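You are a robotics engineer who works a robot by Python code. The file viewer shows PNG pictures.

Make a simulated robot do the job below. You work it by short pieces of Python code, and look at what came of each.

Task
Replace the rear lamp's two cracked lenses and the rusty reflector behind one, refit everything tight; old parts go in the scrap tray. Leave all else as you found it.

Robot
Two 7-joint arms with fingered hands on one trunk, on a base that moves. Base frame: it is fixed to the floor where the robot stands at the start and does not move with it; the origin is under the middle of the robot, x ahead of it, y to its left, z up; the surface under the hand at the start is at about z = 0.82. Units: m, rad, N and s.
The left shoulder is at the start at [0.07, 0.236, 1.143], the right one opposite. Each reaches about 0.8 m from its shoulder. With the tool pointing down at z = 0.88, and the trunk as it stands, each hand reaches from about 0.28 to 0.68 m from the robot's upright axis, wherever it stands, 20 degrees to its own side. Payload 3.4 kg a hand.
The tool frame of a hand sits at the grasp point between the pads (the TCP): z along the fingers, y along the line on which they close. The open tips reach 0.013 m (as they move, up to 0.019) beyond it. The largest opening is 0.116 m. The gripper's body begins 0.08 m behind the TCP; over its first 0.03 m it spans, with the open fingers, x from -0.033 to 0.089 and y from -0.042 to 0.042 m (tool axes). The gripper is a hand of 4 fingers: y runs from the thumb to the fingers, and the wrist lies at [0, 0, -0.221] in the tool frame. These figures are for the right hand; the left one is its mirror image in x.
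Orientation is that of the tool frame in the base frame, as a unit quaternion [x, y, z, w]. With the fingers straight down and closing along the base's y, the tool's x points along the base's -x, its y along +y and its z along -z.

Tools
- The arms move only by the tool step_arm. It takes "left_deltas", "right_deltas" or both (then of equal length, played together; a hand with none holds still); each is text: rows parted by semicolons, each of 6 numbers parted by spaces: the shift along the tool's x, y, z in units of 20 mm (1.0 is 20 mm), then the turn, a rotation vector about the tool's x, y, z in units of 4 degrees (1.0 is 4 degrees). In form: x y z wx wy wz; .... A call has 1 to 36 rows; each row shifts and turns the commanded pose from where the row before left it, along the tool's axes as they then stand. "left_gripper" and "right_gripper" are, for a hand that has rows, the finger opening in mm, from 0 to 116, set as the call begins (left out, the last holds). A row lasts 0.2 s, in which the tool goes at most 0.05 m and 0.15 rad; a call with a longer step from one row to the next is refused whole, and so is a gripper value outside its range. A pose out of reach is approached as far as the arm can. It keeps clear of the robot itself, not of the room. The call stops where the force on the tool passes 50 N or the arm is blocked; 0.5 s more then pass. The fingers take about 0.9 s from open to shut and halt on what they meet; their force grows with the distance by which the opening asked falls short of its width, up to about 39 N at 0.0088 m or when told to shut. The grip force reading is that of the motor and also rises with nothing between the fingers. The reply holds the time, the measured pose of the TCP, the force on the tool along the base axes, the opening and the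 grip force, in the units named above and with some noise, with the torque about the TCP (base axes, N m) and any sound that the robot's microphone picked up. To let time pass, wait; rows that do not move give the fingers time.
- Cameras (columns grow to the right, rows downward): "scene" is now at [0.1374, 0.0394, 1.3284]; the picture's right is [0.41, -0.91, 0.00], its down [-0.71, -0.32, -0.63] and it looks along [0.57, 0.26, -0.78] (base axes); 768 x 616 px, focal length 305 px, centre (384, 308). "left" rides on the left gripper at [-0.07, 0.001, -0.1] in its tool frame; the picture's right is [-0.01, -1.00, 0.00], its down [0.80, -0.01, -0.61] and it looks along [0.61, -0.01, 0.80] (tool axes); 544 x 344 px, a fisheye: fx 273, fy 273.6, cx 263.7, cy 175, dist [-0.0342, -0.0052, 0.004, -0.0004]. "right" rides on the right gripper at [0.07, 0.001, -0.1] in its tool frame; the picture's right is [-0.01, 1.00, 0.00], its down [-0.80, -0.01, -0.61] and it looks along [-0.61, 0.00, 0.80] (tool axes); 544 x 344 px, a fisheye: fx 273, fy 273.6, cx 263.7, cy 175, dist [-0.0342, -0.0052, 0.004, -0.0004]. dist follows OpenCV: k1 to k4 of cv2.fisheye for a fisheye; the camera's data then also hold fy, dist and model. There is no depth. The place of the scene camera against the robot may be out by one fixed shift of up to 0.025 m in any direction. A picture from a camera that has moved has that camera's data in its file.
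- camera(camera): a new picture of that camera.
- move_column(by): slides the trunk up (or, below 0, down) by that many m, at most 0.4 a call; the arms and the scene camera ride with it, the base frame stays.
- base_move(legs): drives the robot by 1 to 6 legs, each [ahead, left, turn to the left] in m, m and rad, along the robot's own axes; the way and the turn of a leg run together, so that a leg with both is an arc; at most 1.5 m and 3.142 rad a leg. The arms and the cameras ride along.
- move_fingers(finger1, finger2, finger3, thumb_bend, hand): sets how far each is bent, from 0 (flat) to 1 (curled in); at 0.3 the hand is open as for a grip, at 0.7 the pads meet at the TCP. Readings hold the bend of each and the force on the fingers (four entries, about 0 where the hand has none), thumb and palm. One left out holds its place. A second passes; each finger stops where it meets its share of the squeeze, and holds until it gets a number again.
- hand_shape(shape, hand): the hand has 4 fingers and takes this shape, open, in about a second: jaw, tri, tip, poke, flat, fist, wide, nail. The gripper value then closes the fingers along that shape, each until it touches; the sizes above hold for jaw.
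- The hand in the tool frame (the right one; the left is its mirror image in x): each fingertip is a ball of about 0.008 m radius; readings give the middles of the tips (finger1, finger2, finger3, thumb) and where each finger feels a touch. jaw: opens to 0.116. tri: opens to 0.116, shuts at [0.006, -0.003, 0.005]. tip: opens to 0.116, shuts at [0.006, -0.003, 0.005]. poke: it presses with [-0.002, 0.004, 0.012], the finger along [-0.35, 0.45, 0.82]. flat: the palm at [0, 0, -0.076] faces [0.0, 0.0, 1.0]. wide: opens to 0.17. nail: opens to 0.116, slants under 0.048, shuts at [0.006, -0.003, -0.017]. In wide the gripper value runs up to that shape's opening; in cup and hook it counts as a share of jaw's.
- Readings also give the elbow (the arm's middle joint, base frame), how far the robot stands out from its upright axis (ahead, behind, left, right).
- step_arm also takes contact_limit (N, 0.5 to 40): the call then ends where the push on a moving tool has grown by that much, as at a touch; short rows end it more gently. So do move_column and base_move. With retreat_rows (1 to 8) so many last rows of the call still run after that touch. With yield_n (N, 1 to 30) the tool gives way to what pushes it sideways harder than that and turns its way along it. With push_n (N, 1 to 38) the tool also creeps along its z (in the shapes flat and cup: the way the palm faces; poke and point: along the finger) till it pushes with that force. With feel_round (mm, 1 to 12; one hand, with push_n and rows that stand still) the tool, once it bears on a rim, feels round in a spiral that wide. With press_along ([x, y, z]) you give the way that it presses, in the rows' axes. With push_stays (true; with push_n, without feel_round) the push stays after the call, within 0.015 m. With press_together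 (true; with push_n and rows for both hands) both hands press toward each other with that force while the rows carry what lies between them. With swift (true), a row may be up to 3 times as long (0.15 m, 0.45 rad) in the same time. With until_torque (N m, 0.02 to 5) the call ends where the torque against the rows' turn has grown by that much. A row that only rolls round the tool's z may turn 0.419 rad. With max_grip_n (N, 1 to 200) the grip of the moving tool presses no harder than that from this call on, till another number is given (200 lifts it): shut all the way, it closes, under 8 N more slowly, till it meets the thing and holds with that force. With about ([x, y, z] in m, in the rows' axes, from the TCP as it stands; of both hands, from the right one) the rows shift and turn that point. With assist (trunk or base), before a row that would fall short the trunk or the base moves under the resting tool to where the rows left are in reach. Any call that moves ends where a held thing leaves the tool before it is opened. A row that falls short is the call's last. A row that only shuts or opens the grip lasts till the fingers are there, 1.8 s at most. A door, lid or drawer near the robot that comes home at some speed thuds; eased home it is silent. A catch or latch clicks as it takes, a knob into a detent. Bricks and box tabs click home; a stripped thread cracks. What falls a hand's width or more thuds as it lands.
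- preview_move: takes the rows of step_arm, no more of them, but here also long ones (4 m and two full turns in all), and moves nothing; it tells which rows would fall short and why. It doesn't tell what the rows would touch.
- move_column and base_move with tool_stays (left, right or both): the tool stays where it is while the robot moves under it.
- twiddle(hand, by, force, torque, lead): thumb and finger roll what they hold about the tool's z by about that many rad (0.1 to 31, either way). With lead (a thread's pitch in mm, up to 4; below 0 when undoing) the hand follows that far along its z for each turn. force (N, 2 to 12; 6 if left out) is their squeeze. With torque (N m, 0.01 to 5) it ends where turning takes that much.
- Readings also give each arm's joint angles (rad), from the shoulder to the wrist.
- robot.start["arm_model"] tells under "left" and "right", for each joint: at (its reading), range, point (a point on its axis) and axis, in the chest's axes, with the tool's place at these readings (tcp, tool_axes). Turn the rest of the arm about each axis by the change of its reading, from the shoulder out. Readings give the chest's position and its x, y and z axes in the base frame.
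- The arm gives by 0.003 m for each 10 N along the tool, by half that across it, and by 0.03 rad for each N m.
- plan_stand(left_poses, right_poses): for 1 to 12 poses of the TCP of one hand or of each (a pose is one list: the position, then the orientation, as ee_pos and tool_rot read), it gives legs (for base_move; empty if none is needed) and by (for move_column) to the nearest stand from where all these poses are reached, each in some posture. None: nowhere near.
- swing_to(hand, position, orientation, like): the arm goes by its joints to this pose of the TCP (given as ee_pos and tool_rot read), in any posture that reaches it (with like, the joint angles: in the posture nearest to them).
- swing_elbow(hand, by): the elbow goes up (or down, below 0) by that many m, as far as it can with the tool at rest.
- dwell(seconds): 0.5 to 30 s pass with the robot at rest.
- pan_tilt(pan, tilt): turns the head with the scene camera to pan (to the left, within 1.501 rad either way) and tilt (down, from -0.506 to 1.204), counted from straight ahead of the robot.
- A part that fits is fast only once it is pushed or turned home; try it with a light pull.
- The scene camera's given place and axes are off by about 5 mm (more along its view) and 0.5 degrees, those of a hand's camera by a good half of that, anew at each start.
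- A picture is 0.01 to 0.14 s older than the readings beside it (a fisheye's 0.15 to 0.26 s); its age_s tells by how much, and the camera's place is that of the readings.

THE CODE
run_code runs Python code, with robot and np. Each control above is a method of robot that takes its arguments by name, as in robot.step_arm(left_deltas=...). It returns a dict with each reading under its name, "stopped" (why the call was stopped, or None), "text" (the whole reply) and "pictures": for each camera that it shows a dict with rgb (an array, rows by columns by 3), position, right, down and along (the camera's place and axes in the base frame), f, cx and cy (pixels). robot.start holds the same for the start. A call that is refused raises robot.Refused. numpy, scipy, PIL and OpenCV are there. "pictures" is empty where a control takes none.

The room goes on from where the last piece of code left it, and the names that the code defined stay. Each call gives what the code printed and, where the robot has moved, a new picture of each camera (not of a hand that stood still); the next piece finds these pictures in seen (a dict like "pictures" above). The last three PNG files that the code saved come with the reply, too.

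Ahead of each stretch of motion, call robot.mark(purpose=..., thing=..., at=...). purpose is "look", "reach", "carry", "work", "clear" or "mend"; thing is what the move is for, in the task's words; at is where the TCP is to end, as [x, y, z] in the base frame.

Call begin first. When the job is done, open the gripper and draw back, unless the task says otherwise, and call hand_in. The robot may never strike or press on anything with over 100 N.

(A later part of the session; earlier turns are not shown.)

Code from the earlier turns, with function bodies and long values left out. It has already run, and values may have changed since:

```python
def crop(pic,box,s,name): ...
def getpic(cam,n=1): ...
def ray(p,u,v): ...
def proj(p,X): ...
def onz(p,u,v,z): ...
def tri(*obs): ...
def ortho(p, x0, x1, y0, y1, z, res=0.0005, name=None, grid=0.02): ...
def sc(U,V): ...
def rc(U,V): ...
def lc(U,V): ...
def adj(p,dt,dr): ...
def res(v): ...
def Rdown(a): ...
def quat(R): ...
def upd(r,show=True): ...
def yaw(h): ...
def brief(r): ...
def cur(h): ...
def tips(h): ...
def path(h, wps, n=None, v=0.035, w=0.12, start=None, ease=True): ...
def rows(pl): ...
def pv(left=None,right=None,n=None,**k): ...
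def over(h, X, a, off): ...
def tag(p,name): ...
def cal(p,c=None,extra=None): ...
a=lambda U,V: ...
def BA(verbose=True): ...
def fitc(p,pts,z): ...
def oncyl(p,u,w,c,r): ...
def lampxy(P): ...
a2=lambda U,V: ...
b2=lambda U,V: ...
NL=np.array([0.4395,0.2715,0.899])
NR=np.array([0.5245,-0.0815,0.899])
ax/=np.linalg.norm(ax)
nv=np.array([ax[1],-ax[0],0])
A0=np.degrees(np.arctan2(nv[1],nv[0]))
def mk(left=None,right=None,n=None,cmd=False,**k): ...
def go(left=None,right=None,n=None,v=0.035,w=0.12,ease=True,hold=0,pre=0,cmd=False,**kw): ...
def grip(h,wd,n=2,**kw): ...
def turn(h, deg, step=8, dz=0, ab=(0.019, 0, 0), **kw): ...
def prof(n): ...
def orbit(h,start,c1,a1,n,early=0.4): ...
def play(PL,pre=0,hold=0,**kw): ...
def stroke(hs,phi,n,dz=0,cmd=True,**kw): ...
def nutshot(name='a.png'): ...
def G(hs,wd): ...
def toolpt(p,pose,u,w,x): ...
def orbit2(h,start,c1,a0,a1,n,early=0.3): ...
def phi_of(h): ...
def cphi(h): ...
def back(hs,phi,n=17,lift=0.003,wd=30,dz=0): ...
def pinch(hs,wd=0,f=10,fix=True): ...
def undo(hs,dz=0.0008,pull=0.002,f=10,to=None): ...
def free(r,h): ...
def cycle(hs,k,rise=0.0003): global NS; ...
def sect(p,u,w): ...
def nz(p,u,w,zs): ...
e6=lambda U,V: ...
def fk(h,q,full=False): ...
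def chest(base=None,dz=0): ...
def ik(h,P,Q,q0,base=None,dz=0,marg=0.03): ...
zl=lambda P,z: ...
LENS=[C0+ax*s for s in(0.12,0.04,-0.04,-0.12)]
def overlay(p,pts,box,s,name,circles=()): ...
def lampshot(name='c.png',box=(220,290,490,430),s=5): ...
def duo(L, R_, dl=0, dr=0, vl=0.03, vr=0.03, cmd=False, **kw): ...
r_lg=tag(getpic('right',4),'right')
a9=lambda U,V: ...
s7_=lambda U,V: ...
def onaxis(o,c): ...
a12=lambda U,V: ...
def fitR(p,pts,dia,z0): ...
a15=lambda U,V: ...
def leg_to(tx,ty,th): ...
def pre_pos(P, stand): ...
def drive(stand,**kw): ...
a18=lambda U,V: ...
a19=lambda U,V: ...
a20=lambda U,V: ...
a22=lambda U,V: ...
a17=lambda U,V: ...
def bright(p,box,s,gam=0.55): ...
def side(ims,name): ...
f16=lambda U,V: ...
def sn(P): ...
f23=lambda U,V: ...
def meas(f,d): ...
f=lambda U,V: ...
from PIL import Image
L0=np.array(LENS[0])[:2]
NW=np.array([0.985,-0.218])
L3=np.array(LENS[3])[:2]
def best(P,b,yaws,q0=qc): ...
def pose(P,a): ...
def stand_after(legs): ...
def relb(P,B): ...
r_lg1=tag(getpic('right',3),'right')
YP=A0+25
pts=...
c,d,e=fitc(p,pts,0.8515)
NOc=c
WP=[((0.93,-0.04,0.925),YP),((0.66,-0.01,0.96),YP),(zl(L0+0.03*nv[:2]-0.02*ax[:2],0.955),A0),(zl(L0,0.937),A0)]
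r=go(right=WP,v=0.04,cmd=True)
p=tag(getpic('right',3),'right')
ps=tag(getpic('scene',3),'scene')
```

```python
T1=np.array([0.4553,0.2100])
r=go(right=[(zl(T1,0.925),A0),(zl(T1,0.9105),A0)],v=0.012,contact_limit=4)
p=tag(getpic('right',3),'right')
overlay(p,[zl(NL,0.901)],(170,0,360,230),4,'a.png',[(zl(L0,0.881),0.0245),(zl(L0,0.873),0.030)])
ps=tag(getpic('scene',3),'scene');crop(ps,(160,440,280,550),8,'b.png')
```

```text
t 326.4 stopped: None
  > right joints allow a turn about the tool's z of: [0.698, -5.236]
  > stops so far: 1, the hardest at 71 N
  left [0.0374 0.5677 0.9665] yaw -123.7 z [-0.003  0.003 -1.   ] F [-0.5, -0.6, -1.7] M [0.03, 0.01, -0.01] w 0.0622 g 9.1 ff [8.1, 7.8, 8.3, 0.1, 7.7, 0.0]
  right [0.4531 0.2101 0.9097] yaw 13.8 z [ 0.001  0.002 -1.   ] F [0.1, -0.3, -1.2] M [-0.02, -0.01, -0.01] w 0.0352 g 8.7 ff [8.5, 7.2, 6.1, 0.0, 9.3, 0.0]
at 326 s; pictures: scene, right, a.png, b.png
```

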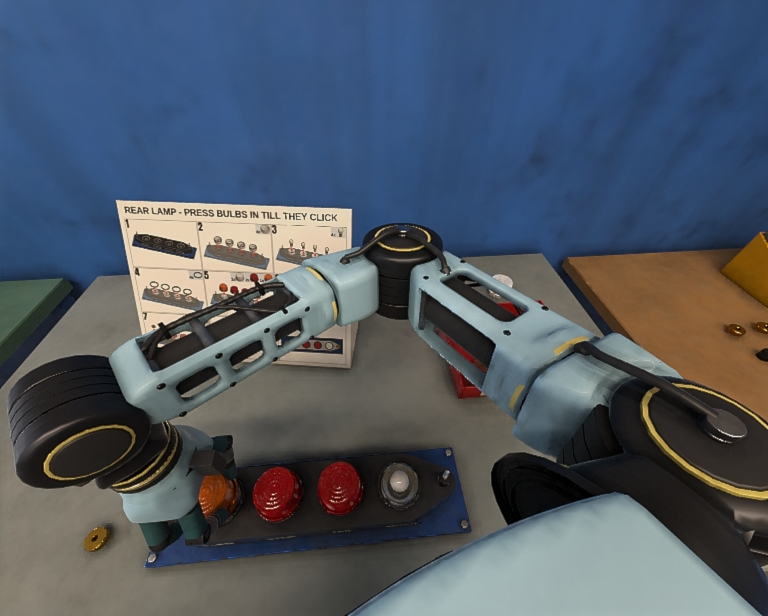

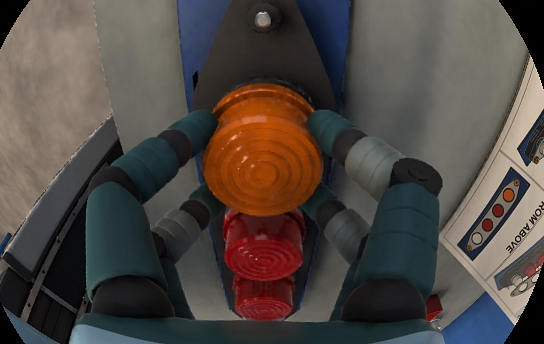

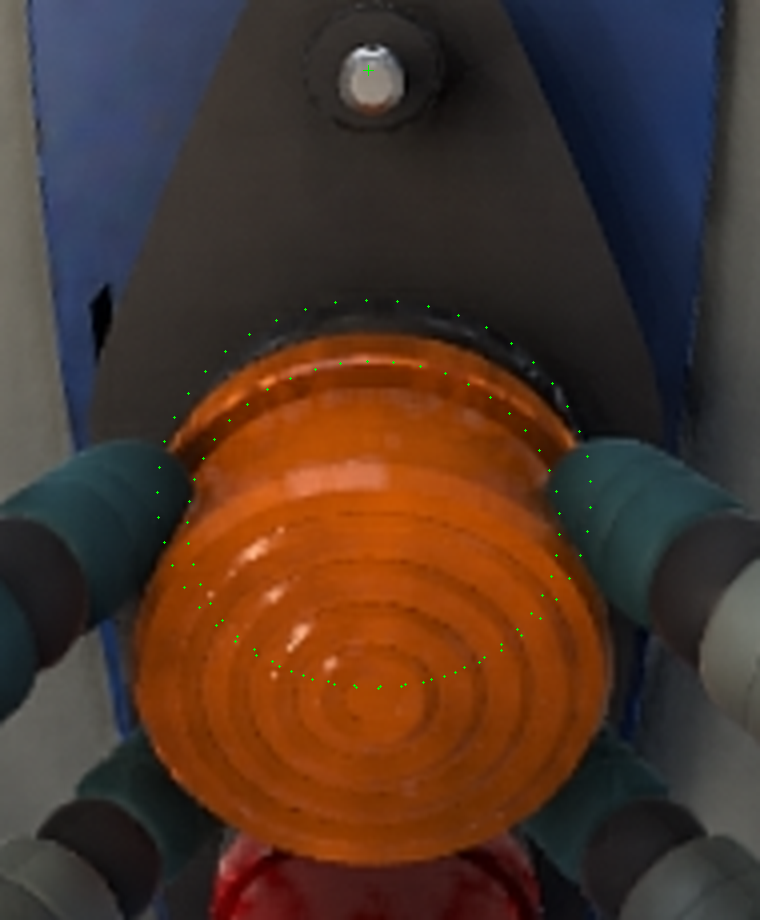

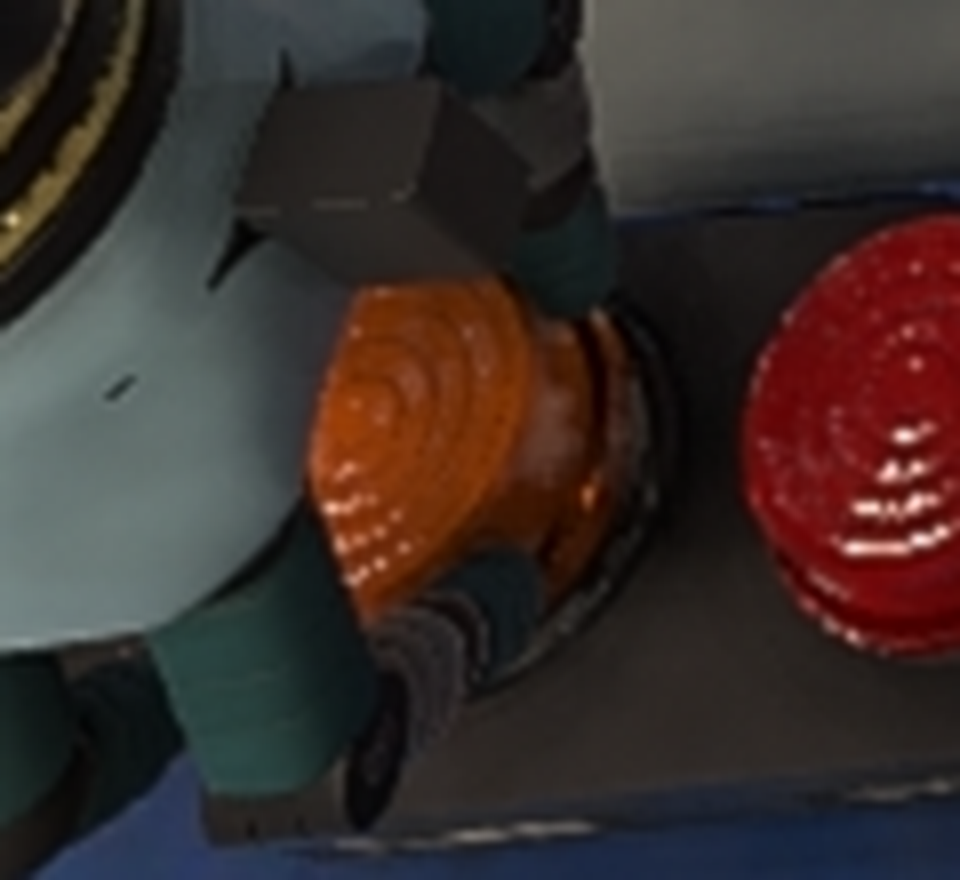

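```python
A=Image.fromarray(r_lg1['rgb']).crop((232,0,292,50)).resize((600,500),Image.LANCZOS);B=Image.fromarray(p['rgb']).crop((232,0,292,50)).resize((600,500),Image.LANCZOS)
W=Image.new('RGB',(1200,500));W.paste(A,(0,0));W.paste(B,(600,0));W.save('a.png')
def lensfit(p,z0,pts,box=(170,60),s=5,dia=0.051):
    return fitR(p,[(0,box[0]+u/s,box[1]+v/s) for u,v in pts],dia,z0)
crop(p,(170,60,360,230),5,'b.png')
def edgepts(p,c,z,dia=0.051,angs=np.arange(0,360,10),col='o',rng=0.004):
    # radial edge search on the colour mask of the lens
    q=cal(p);im=p['rgb'].astype(np.float32);ch=im[...,0]-im[...,1] if col=='o' else im.mean(2)
    from scipy.ndimage import map_coordinates
    out=[]
    for a in np.radians(angs):
        rr=np.linspace(dia/2-rng,dia/2+rng,41);U=proj(q,np.c_[c[0]+rr*np.cos(a),c[1]+rr*np.sin(a),z+0*rr])
        v=map_coordinates(ch,[U[:,1]-.5,U[:,0]-.5],order=1);g=-np.gradient(np.convolve(v,np.ones(3)/3,'same'))[3:-3];k=np.argmax(g)+3;out.append((0,U[k,0],U[k,1]))
    return out
for nm,pp,z in (('old',r_lg1,0.9052),('new',p,0.9145)):
    print(nm,pp['position'])
```

```text
old [0.4395 0.2806 0.9974]
new [0.4384 0.2772 1.0089]
at 326 s; pictures: a.png, b.png
```

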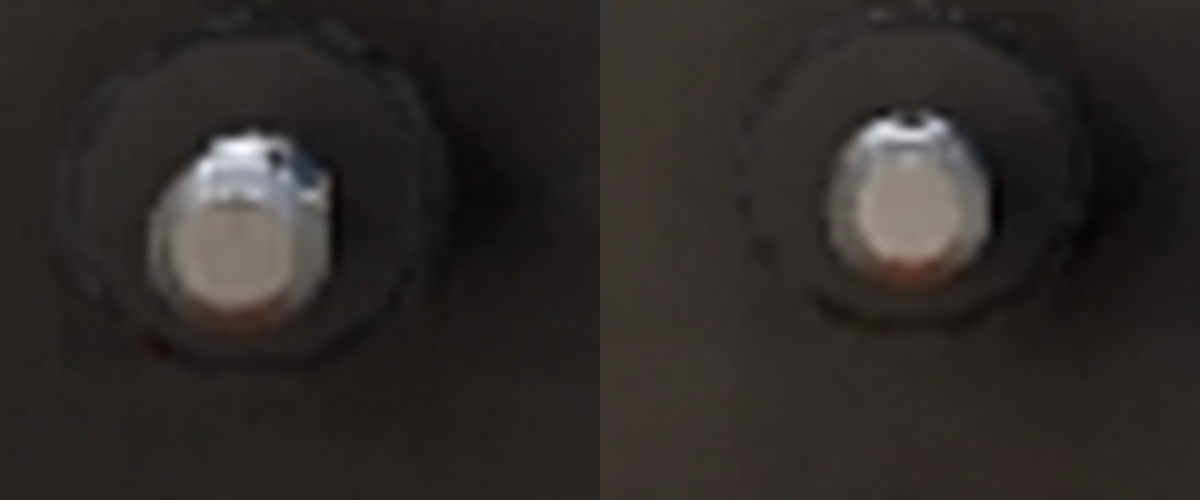

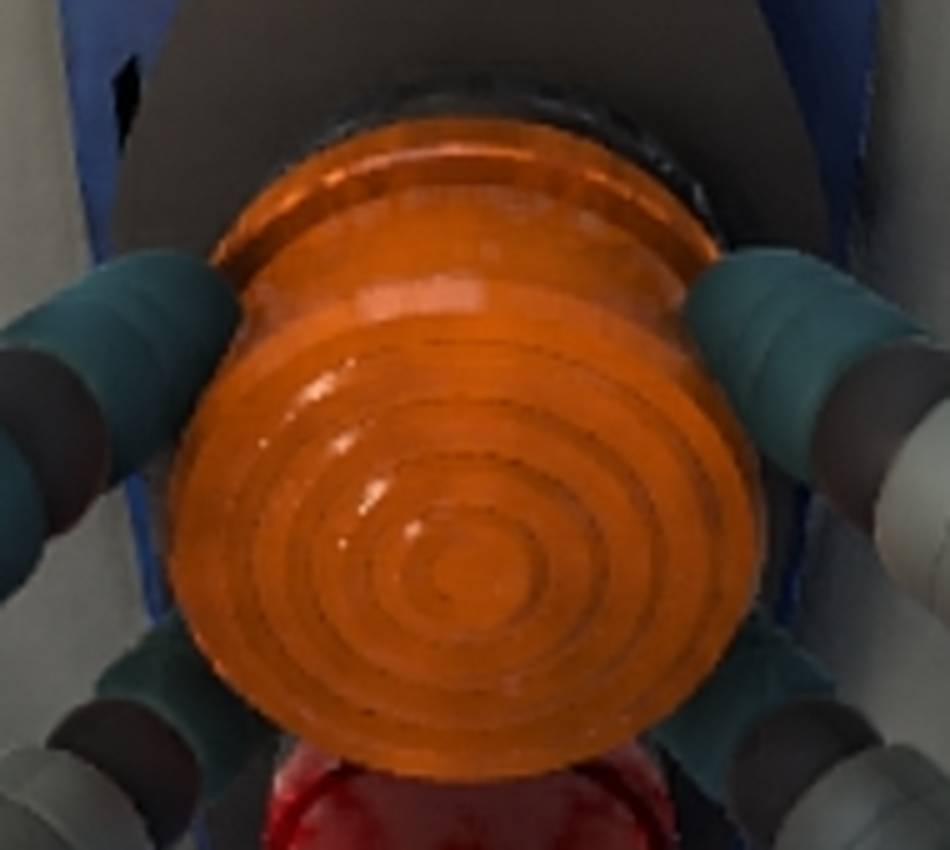

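```python
so=onz(cal(r_lg1),255.4,25.3,0.901);sn_=onz(cal(p),262.8,20.6,0.901)
px=lambda u,v:(170+u/5,60+v/5)
old_top=[(162,570),(200,680),(320,768),(465,794),(610,765),(722,675),(758,560),(465,300)]
new_top=[(168,555),(205,665),(325,752),(467,782),(610,750),(722,660),(760,545),(467,282)]
co=fitR(r_lg1,[(0,)+px(*u) for u in old_top],0.051,0.9052);cn=fitR(p,[(0,)+px(*u) for u in new_top],0.051,0.9145)
print(so,sn_,co,cn)
co=fitc(r_lg1,[(0,)+px(*u) for u in old_top],0.9052)[0];cn=fitc(p,[(0,)+px(*u) for u in new_top],0.9097+0.0048)[0]
print('top',co-so[:2],cn-sn_[:2],'need',(co-so[:2])-(cn-sn_[:2]))
fo=onz(cal(r_lg1),*px(465,128),0.8745);fn=onz(cal(p),*px(467,118),0.8839)
print('flange',(fo-so)[:2]-(fn-sn_)[:2])
```

```text
[0.4391 0.2722 0.901 ] [0.44   0.2704 0.901 ] [0.454  0.2141 0.9054] [0.4536 0.2119 0.9151]
top [ 0.015  -0.0582] [ 0.0137 -0.059 ] need [0.0012 0.0008]
flange [0.0017 0.0007]
at 326 s; pictures: none, as the robot has not moved
```

```python
p0=cur('right')[0];T1=p0[:2]+[0.0015,0.0006]
r=go(right=[(zl(T1,0.908),A0),(zl(T1,0.8975),A0)],n=8,ease=False,contact_limit=5)
p=tag(getpic('right',3),'right');crop(p,(170,0,360,230),4,'a.png');crop(r_lg1,(170,0,360,230),4,'b.png')
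```

```text
t 328.7 stopped: None
  > right joints allow a turn about the tool's z of: [0.873, -5.236]
  > stops so far: 1, the hardest at 71 N
  left [0.0374 0.5676 0.9665] yaw -123.7 z [-0.003  0.003 -1.   ] F [-0.1, -0.1, -2.2] M [-0.01, 0.0, 0.03] w 0.0622 g 9.1 ff [8.0, 7.8, 8.3, 0.0, 7.7, 0.1]
  right [0.4542 0.2099 0.8988] yaw 13.4 z [-0.002  0.001 -1.   ] F [-0.4, -0.5, 1.3] M [0.06, -0.01, -0.01] w 0.0353 g 8.2 ff [9.2, 7.0, 6.6, 0.0, 9.8, 0.0]
at 329 s; pictures: scene, right, a.png, b.png
```

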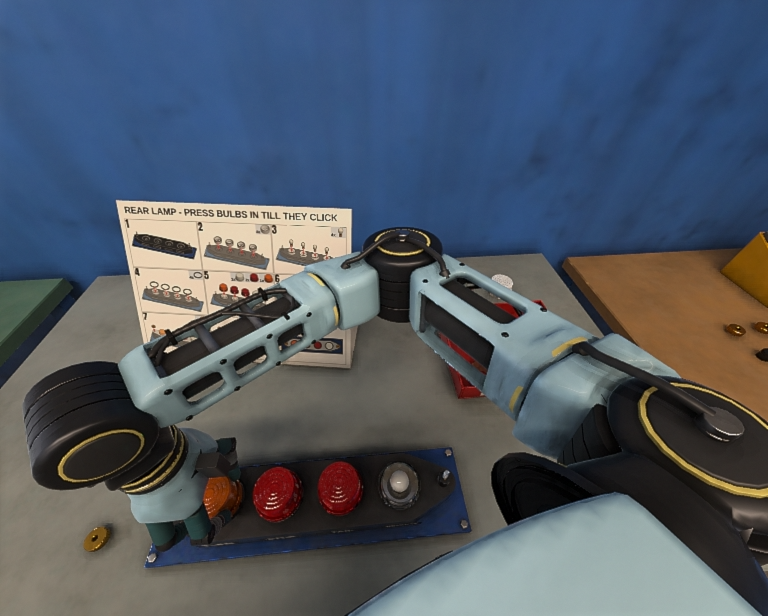

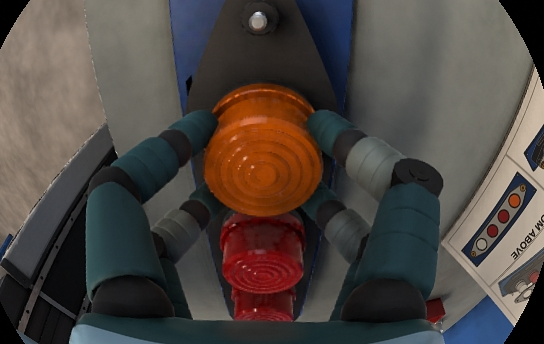

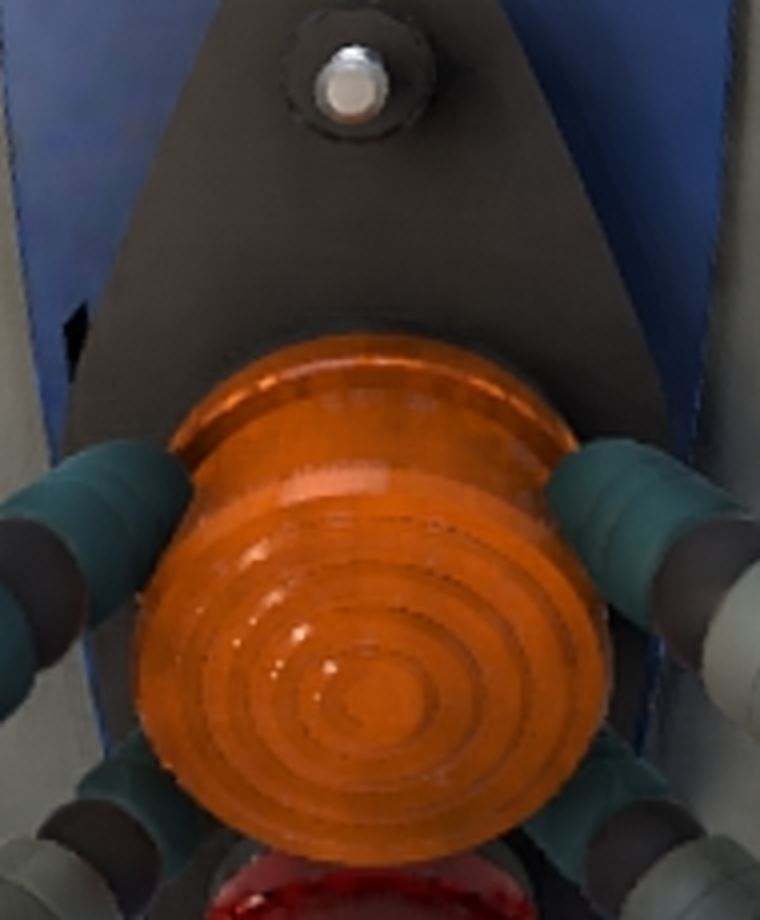

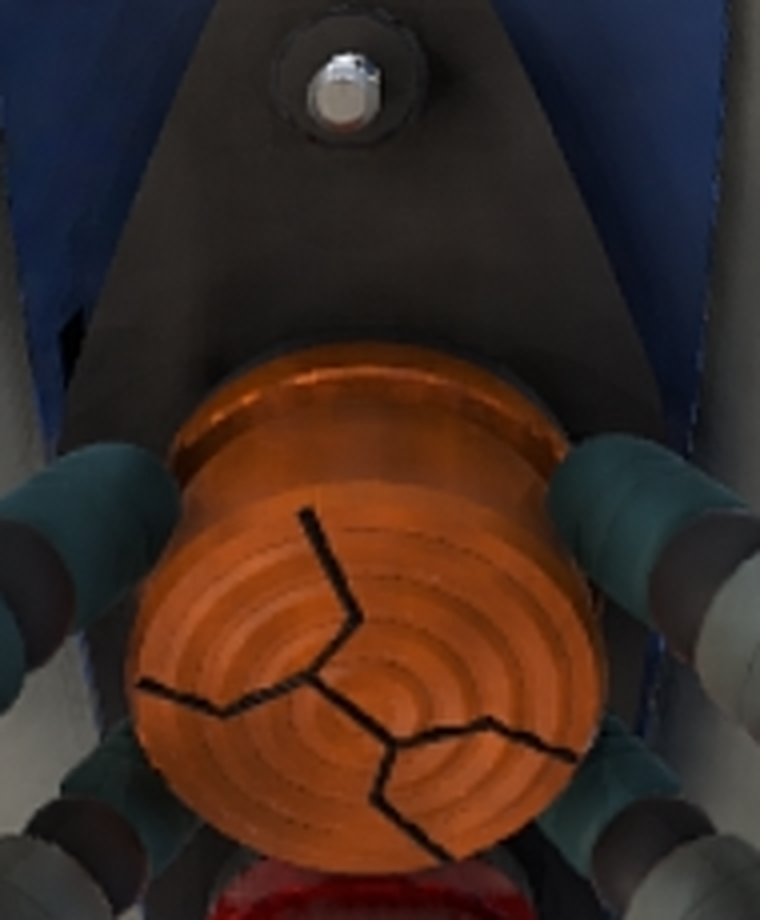

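```python
p0=cur('right')[0]
robot.mark(purpose='clear',thing='new orange lens',at=zl(p0,0.94).tolist())
r=go(right=[(zl(p0,0.932),A0)],n=5,pre=2,right_gripper=58)
p=tag(getpic('right',3),'right')
overlay(p,[zl(NL,0.901)],(170,0,360,230),4,'a.png',[(zl(L0,0.9052),0.0253)])
YW=A0+75
WP=[(zl(L0+0.03*nv[:2]-0.03*ax[:2],0.952),A0),((0.66,-0.03,0.955),A0+25),((0.9,-0.18,0.925),YW),(zl(NW,0.888),YW)]
pv(right=WP+[(zl(NW,0.845),YW)],v=0.04)
```

```text
t 331.4 stopped: None
  > right joints allow a turn about the tool's z of: [0.698, -5.236]
  > stops so far: 1, the hardest at 71 N
  left [0.0374 0.5677 0.9665] yaw -123.7 z [-0.003  0.003 -1.   ] F [0.3, 0.3, -2.6] M [0.0, -0.02, 0.03] w 0.0622 g 8.8 ff [8.1, 7.8, 8.2, 0.0, 7.7, 0.0]
  right [0.4549 0.2106 0.9312] yaw 13.4 z [-0.002  0.001 -1.   ] F [-0.8, -0.2, 0.4] M [0.02, 0.01, 0.0] w 0.0581 g 0.1 ff [0.0, 0.0, 0.1, 0.1, 0.0, 0.1]
every row is in reach
right fingertips at the last pose, as now bent (base frame): [[0.969, -0.179, 0.842], [1.007, -0.18, 0.842], [1.005, -0.254, 0.842], [0.967, -0.253, 0.842]]
at 331 s; pictures: scene, right, a.png
```

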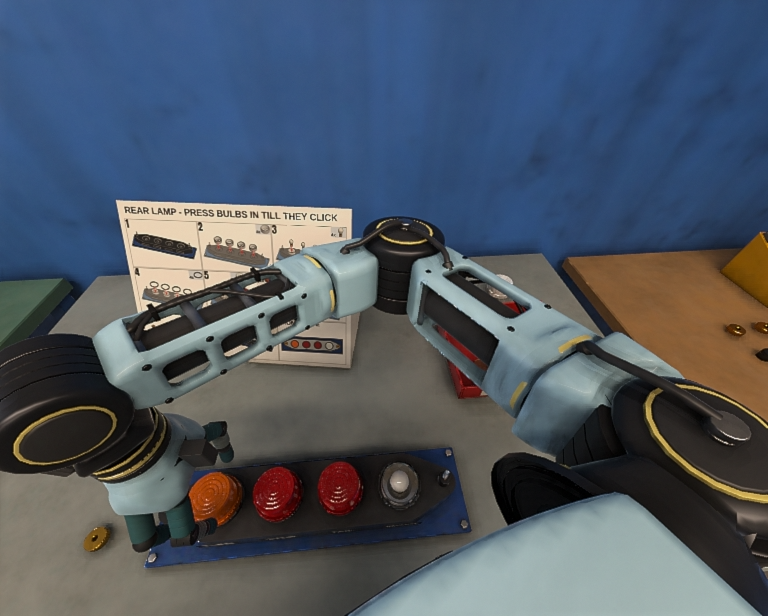

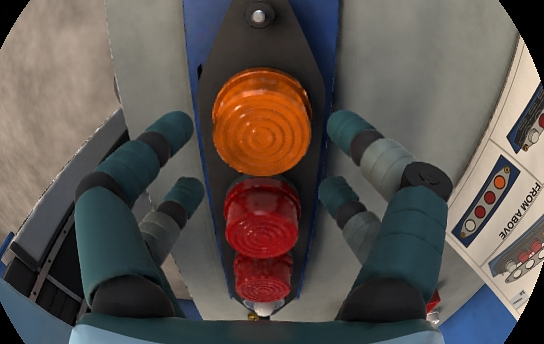

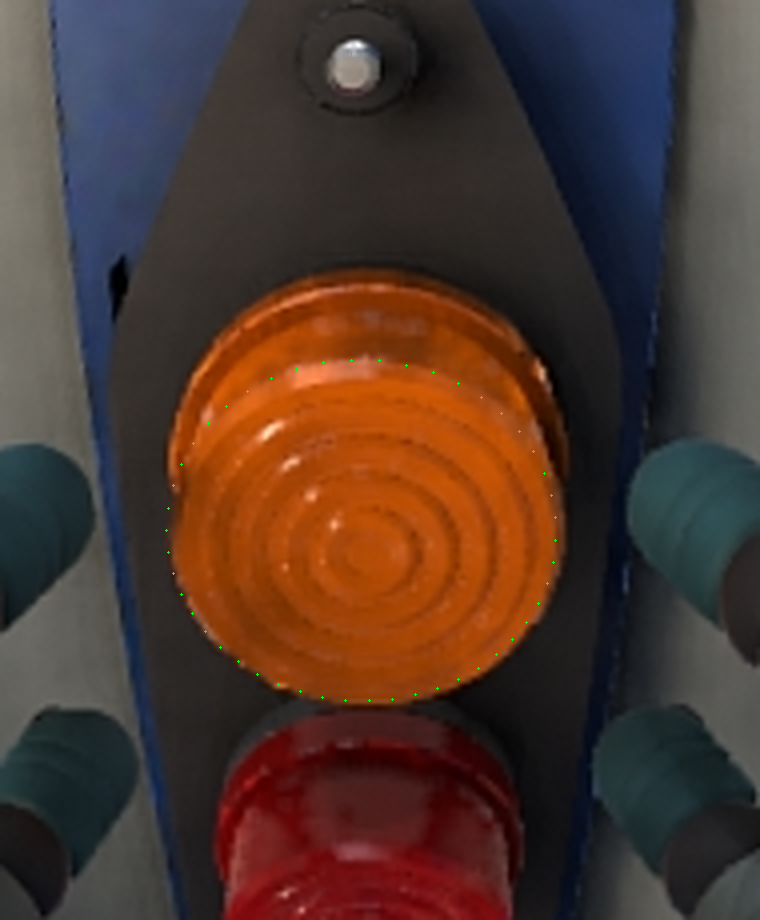

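```python
NW=np.array([0.988,-0.219])
robot.mark(purpose='reach',thing='new white lens',at=zl(NW,0.845).tolist())
WP[-1]=(zl(NW,0.888),YW)
r=go(right=WP,v=0.04)
p=tag(getpic('right',3),'right')
overlay(p,[],(170,30,360,190),5,'a.png',[(zl(NW,0.8515),0.0253),(zl(NW,0.8205),0.029)])
```

```text
t 336.7 stopped: None
  > right joints allow a turn about the tool's z of: [4.014, -1.92]
  > stops so far: 1, the hardest at 71 N
  left [0.0379 0.5668 0.9672] yaw -123.7 z [-0.002  0.007 -1.   ] F [-0.3, 0.5, -3.2] M [-0.01, -0.02, -0.02] w 0.0622 g 8.7 ff [8.1, 7.7, 8.1, 0.0, 7.8, 0.0]
  right [ 0.9901 -0.2185  0.8893] yaw 88.5 z [-0.002 -0.008 -1.   ] F [0.3, -0.5, -0.8] M [-0.02, 0.0, 0.03] w 0.0581 g 0.0 ff [0.1, 0.0, 0.0, 0.0, 0.0, 0.0]
at 337 s; pictures: scene, right, a.png
```

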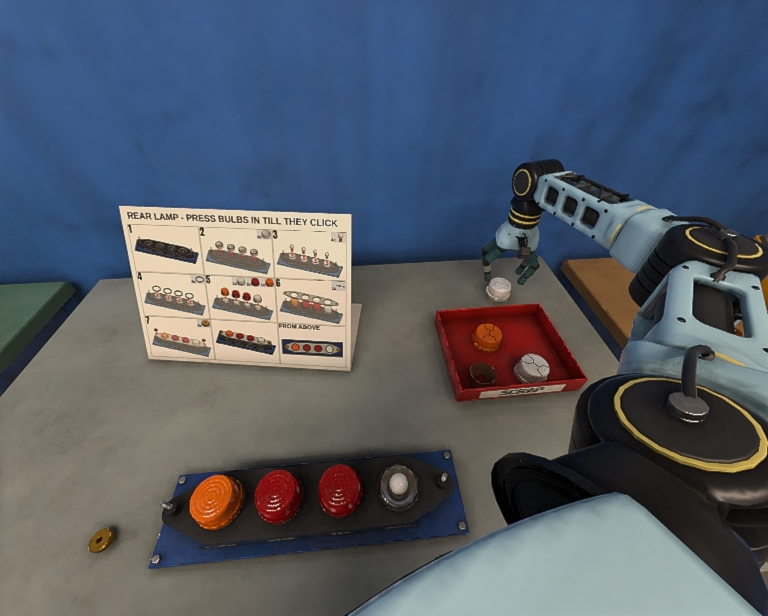

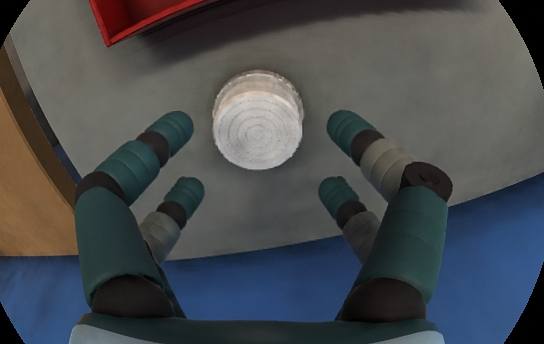

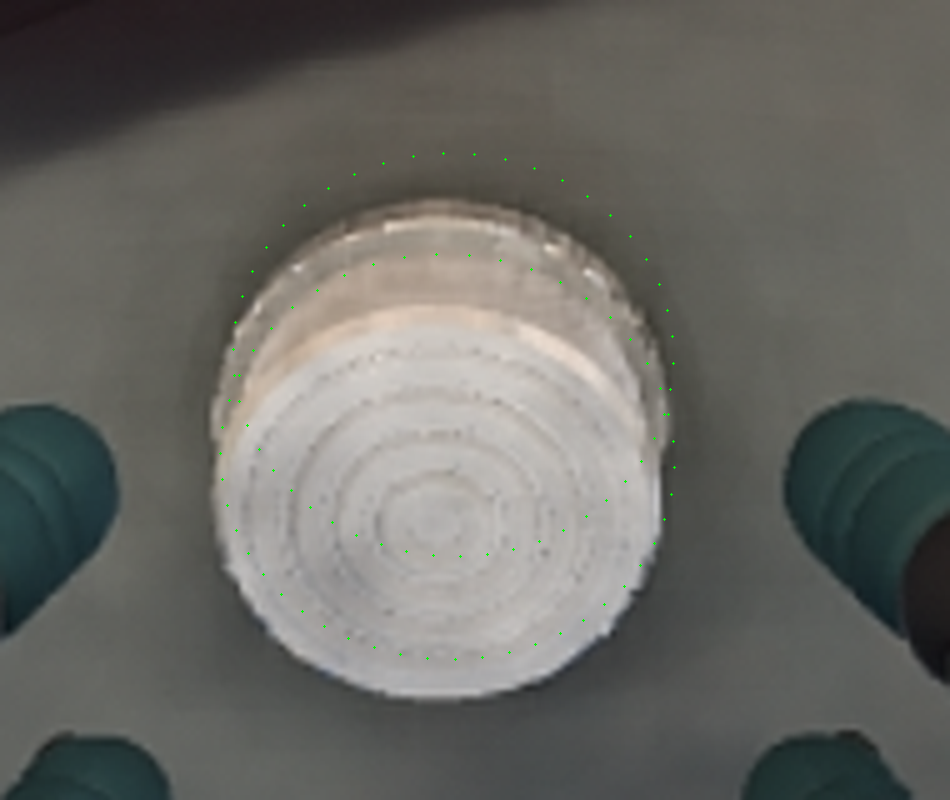

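```python
pts=[(0,170+u/5,30+v/5) for u,v in [(215,500),(235,585),(310,665),(440,699),(570,665),(642,580),(662,500),(440,305),(335,332),(545,332)]]
c,d,e=fitc(p,pts,0.8515);print(c,d,e)
NWc=c
r=go(right=[(zl(NWc,0.868),YW),(zl(NWc,0.845),YW)],v=0.02)
p=tag(getpic('right',2),'right');crop(p,(170,60,360,230),5,'b.png')
print(cur('right')[0][:2]-NWc)
```

```text
[ 0.994  -0.2204] 0.0508 0.00021
t 338.1 stopped: None
  > right joints allow a turn about the tool's z of: [4.014, -1.745]
  > stops so far: 1, the hardest at 71 N
  left [0.038  0.5669 0.9671] yaw -123.7 z [-0.002  0.007 -1.   ] F [0.1, -0.2, -1.6] M [-0.01, -0.01, 0.0] w 0.0622 g 8.9 ff [8.0, 7.8, 8.2, 0.0, 7.7, 0.0]
  right [ 0.9947 -0.2183  0.8453] yaw 88.6 z [ 0.004  0.002 -1.   ] F [0.7, 0.5, 1.1] M [0.04, -0.01, 0.0] w 0.0581 g 0.1 ff [0.0, 0.0, 0.0, 0.0, 0.0, 0.0]
[0.0007 0.0021]
at 338 s; pictures: scene, right, b.png
```

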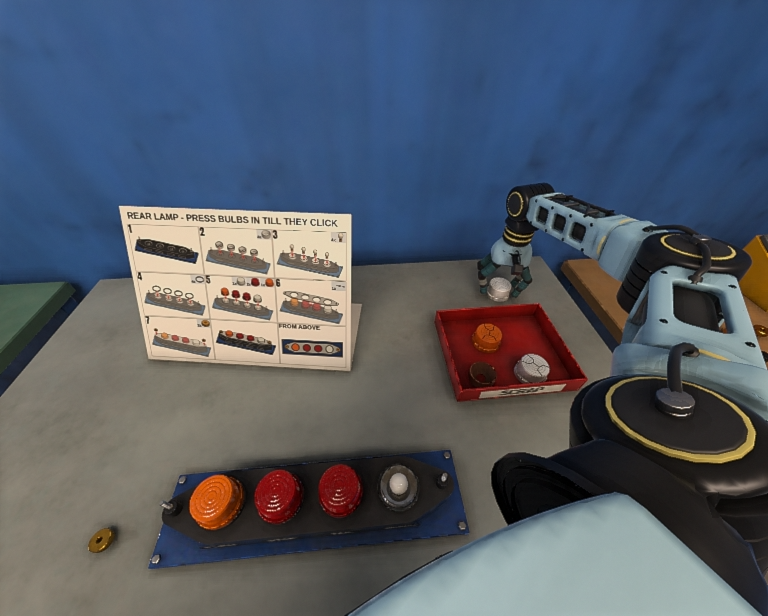

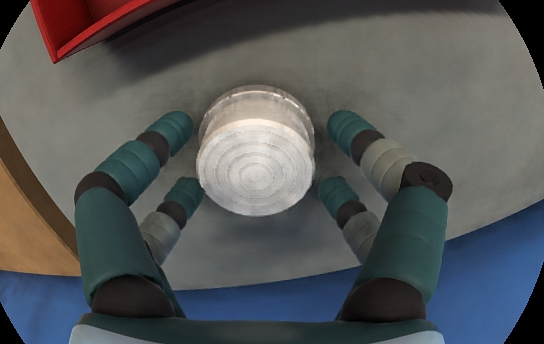

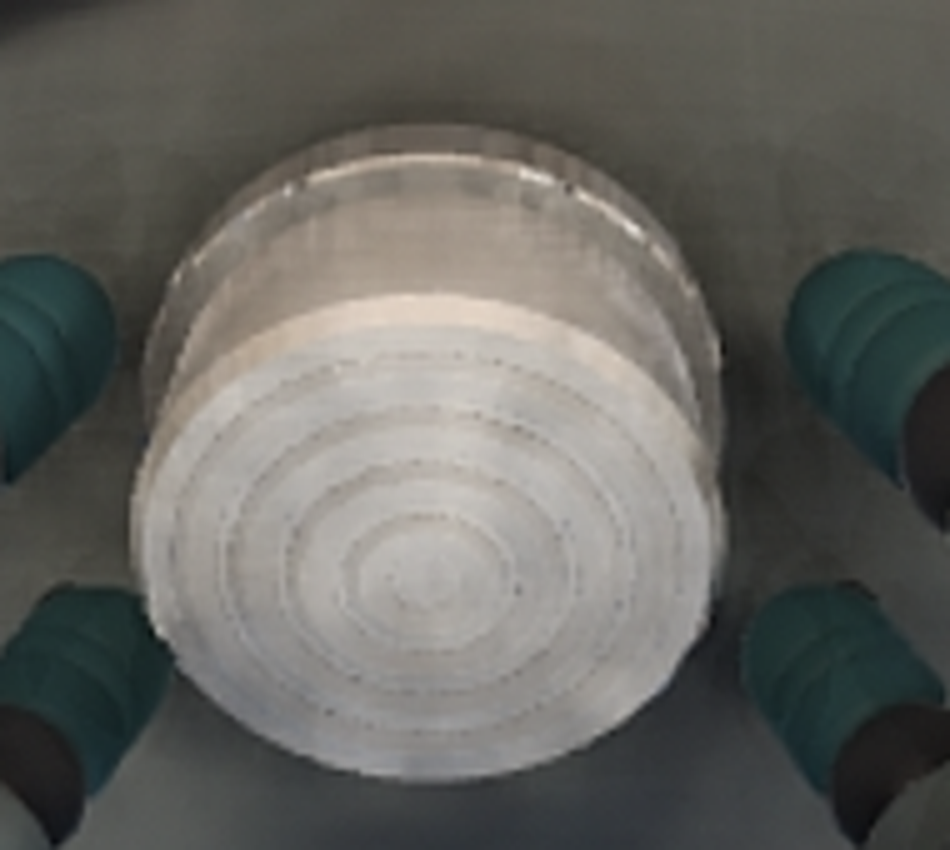

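```python
p0=cur('right')[0]
r=go(right=[(p0+[0,-0.0022,0],YW)],n=1,ease=False,hold=7,right_gripper=0,max_grip_n=8)
print(r['right_fingertips'],r['right_touch']);zgw=cur('right')[0][2]
p=tag(getpic('right',2),'right');crop(p,(170,60,360,230),5,'a.png')
STB=(0.121,-0.096,0.0)
HP=np.array([0.60,-0.05,0.955])
WP=[(zl(NWc,0.885),YW),((0.93,-0.195,0.925),YW-5),(HP,A0)]
pv(right=WP,v=0.04)
```

```text
t 339.7 stopped: None
  > right joints allow a turn about the tool's z of: [4.014, -1.745]
  > stops so far: 1, the hardest at 71 N
  left [0.038  0.5669 0.9672] yaw -123.7 z [-0.002  0.007 -1.   ] F [0.9, -0.7, -1.6] M [-0.02, 0.0, 0.04] w 0.0622 g 9.1 ff [8.0, 7.8, 8.2, 0.0, 7.6, 0.0]
  right [ 0.9944 -0.2183  0.8459] yaw 88.6 z [ 0.004  0.002 -1.   ] F [0.8, -0.2, 0.0] M [0.02, -0.01, 0.0] w 0.0351 g 5.8 ff [5.1, 5.2, 4.5, 0.0, 5.4, 0.0]
[[0.0193, 0.0264, 0.0056], [-0.0192, 0.0255, 0.0041], [-0.0191, -0.0247, 0.0048], [0.0187, -0.0254, 0.0045]] [[0.0153, 0.0212, 0.0049], [-0.0158, 0.0199, 0.0055], [-0.0153, -0.0195, 0.0043], [0.0173, -0.0198, 0.0037]]
right hand would fall short: row 14, 15, 16, 17 (row 14: joint 4 at its end (1 is at the shoulder); short by 0.03 m and 0.105 rad; the last pose is in reach with the trunk moved by -0.15 m; with assist the robot looks for a place from which the rows are in reach)
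right fingertips at the last pose, as now bent (base frame): [[0.621, -0.029, 0.952], [0.63, -0.066, 0.952], [0.58, -0.078, 0.952], [0.571, -0.041, 0.953]]
at 340 s; pictures: scene, right, a.png
```

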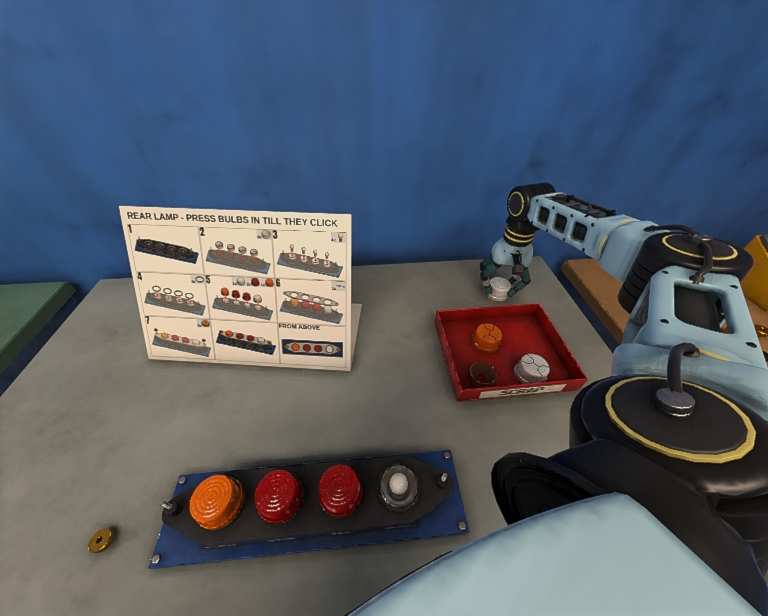

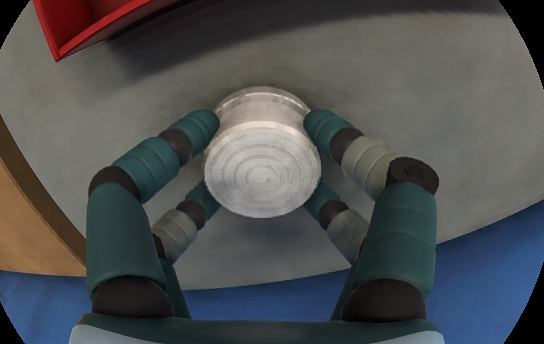

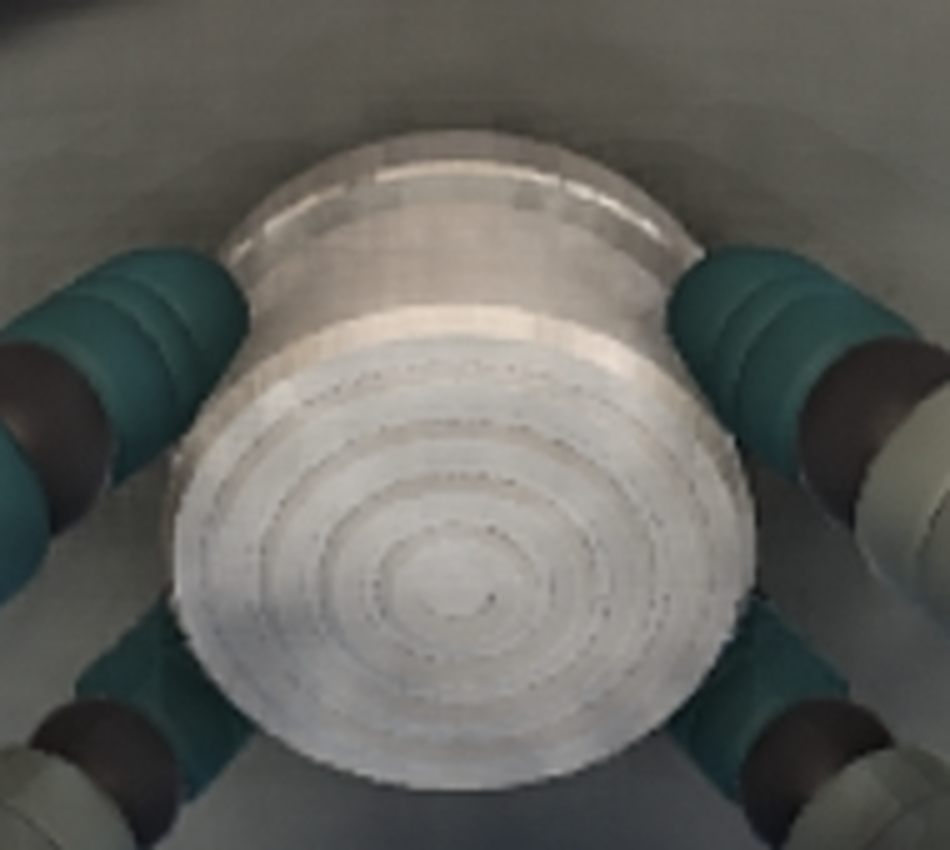

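```python
HP=np.array([0.662,-0.045,0.95])
WP=[(zl(NWc,0.885),YW),((0.93,-0.195,0.925),YW-5),(HP,A0)]
r=pv(right=WP,v=0.04)
if 'every row' in r['text']:
    robot.mark(purpose='carry',thing='new white lens',at=zl(L3,0.899).tolist())
    r=go(right=WP,v=0.04,cmd=True)
    r=drive(STB,tool_stays='right')
    p=tag(getpic('right',2),'right')
```

```text
every row is in reach
right fingertips at the last pose, as now bent (base frame): [[0.683, -0.024, 0.946], [0.692, -0.061, 0.946], [0.642, -0.073, 0.947], [0.633, -0.036, 0.948]]
t 343.7 stopped: None
  > right hand out of reach, approached as far as the arm can: row 17 (row 17: joint 4 at its end (1 is at the shoulder); short by 0.009 m and 0.035 rad)
  > right joints allow a turn about the tool's z of: [1.571, -4.363]
  > stops so far: 1, the hardest at 71 N
  left [0.0377 0.567  0.967 ] yaw -123.7 z [-0.003  0.003 -1.   ] F [0.6, -0.2, -2.0] M [0.01, -0.01, 0.01] w 0.0621 g 9.4 ff [8.1, 7.8, 8.2, 0.1, 7.6, 0.1]
  right [ 0.6686 -0.0498  0.9509] yaw 15.9 z [-0.004 -0.002 -1.   ] F [0.6, 0.3, -1.2] M [0.0, 0.0, 0.01] w 0.0355 g 5.0 ff [5.6, 5.9, 5.8, 0.1, 6.4, 0.0]
t 350.3 stopped: None
  > stops so far: 1, the hardest at 71 N
  left [0.3725 0.5149 0.9672] yaw -166.1 z [ 0.002  0.006 -1.   ] F [-0.6, -0.4, -2.8] M [0.0, 0.01, -0.02] w 0.062 g 8.6 ff [8.0, 7.7, 8.2, 0.0, 7.6, 0.0]
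  right [ 0.6688 -0.0466  0.9506] yaw 16.4 z [-0.003 -0.    -1.   ] F [0.1, -0.3, 0.2] M [-0.01, -0.03, 0.02] w 0.0351 g 5.6 ff [5.9, 5.8, 5.6, 0.1, 5.9, 0.0]
  base [0.1152, -0.0965, 0.009]
at 350 s; pictures: scene, right, left
```

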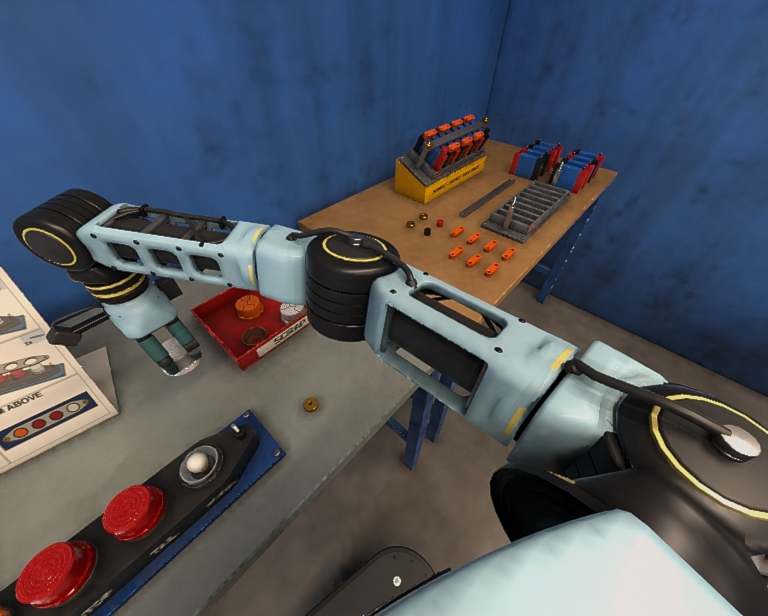

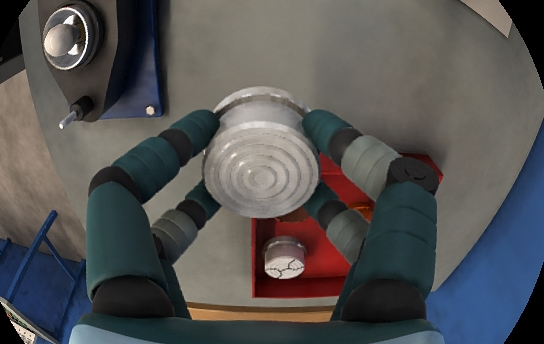

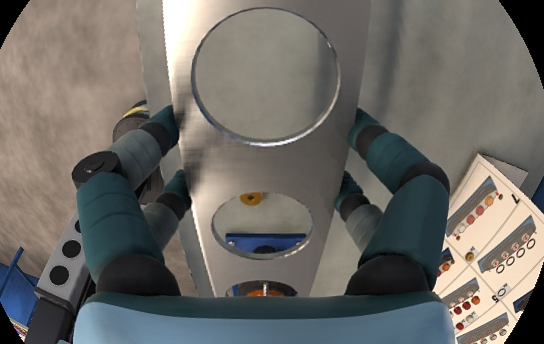

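```python
r=upd(robot.pan_tilt(pan=0.424,tilt=0.89),False)
print(r_lg['position'],[k for k in r_lg])
robot.mark(purpose='carry',thing='new white lens',at=zl(L3,0.899).tolist())
r=go(right=[(zl(L3+0.03*nv[:2],0.948),A0),(zl(L3,0.935),A0)],v=0.035)
p=tag(getpic('right',3),'right')
overlay(p,[zl(NR,0.901)],(170,0,360,300),3.4,'a.png',[(zl(L3,0.881),0.0245),(zl(L3,0.873),0.030),(zl(LENS[2],0.9052),0.0253)])
overlay(r_lg,[zl(NR,0.901)],(170,0,360,300),3.4,'b.png',[(zl(L3,0.9052),0.0253),(zl(LENS[2],0.9052),0.0253)])
```

```text
[0.4932 0.0472 0.9973] ['position', 'right', 'down', 'along', 'f', 'cx', 'cy', 'fy', 'dist', 'model', 'age_s', 'rgb', 'cam']
t 354.4 stopped: None
  > right joints allow a turn about the tool's z of: [1.745, -4.189]
  > stops so far: 1, the hardest at 71 N
  left [0.3723 0.5149 0.9673] yaw -166.1 z [ 0.002  0.006 -1.   ] F [0.3, -0.9, -2.2] M [0.01, 0.0, -0.02] w 0.062 g 9.0 ff [7.9, 7.7, 8.0, 0.0, 7.7, 0.0]
  right [ 0.5094 -0.0218  0.9345] yaw 13.6 z [ 0.  0. -1.] F [-0.2, 0.0, 0.2] M [0.02, 0.02, 0.02] w 0.0349 g 5.5 ff [5.9, 6.1, 5.7, 0.0, 5.9, 0.1]
at 354 s; pictures: scene, right, a.png, b.png
```

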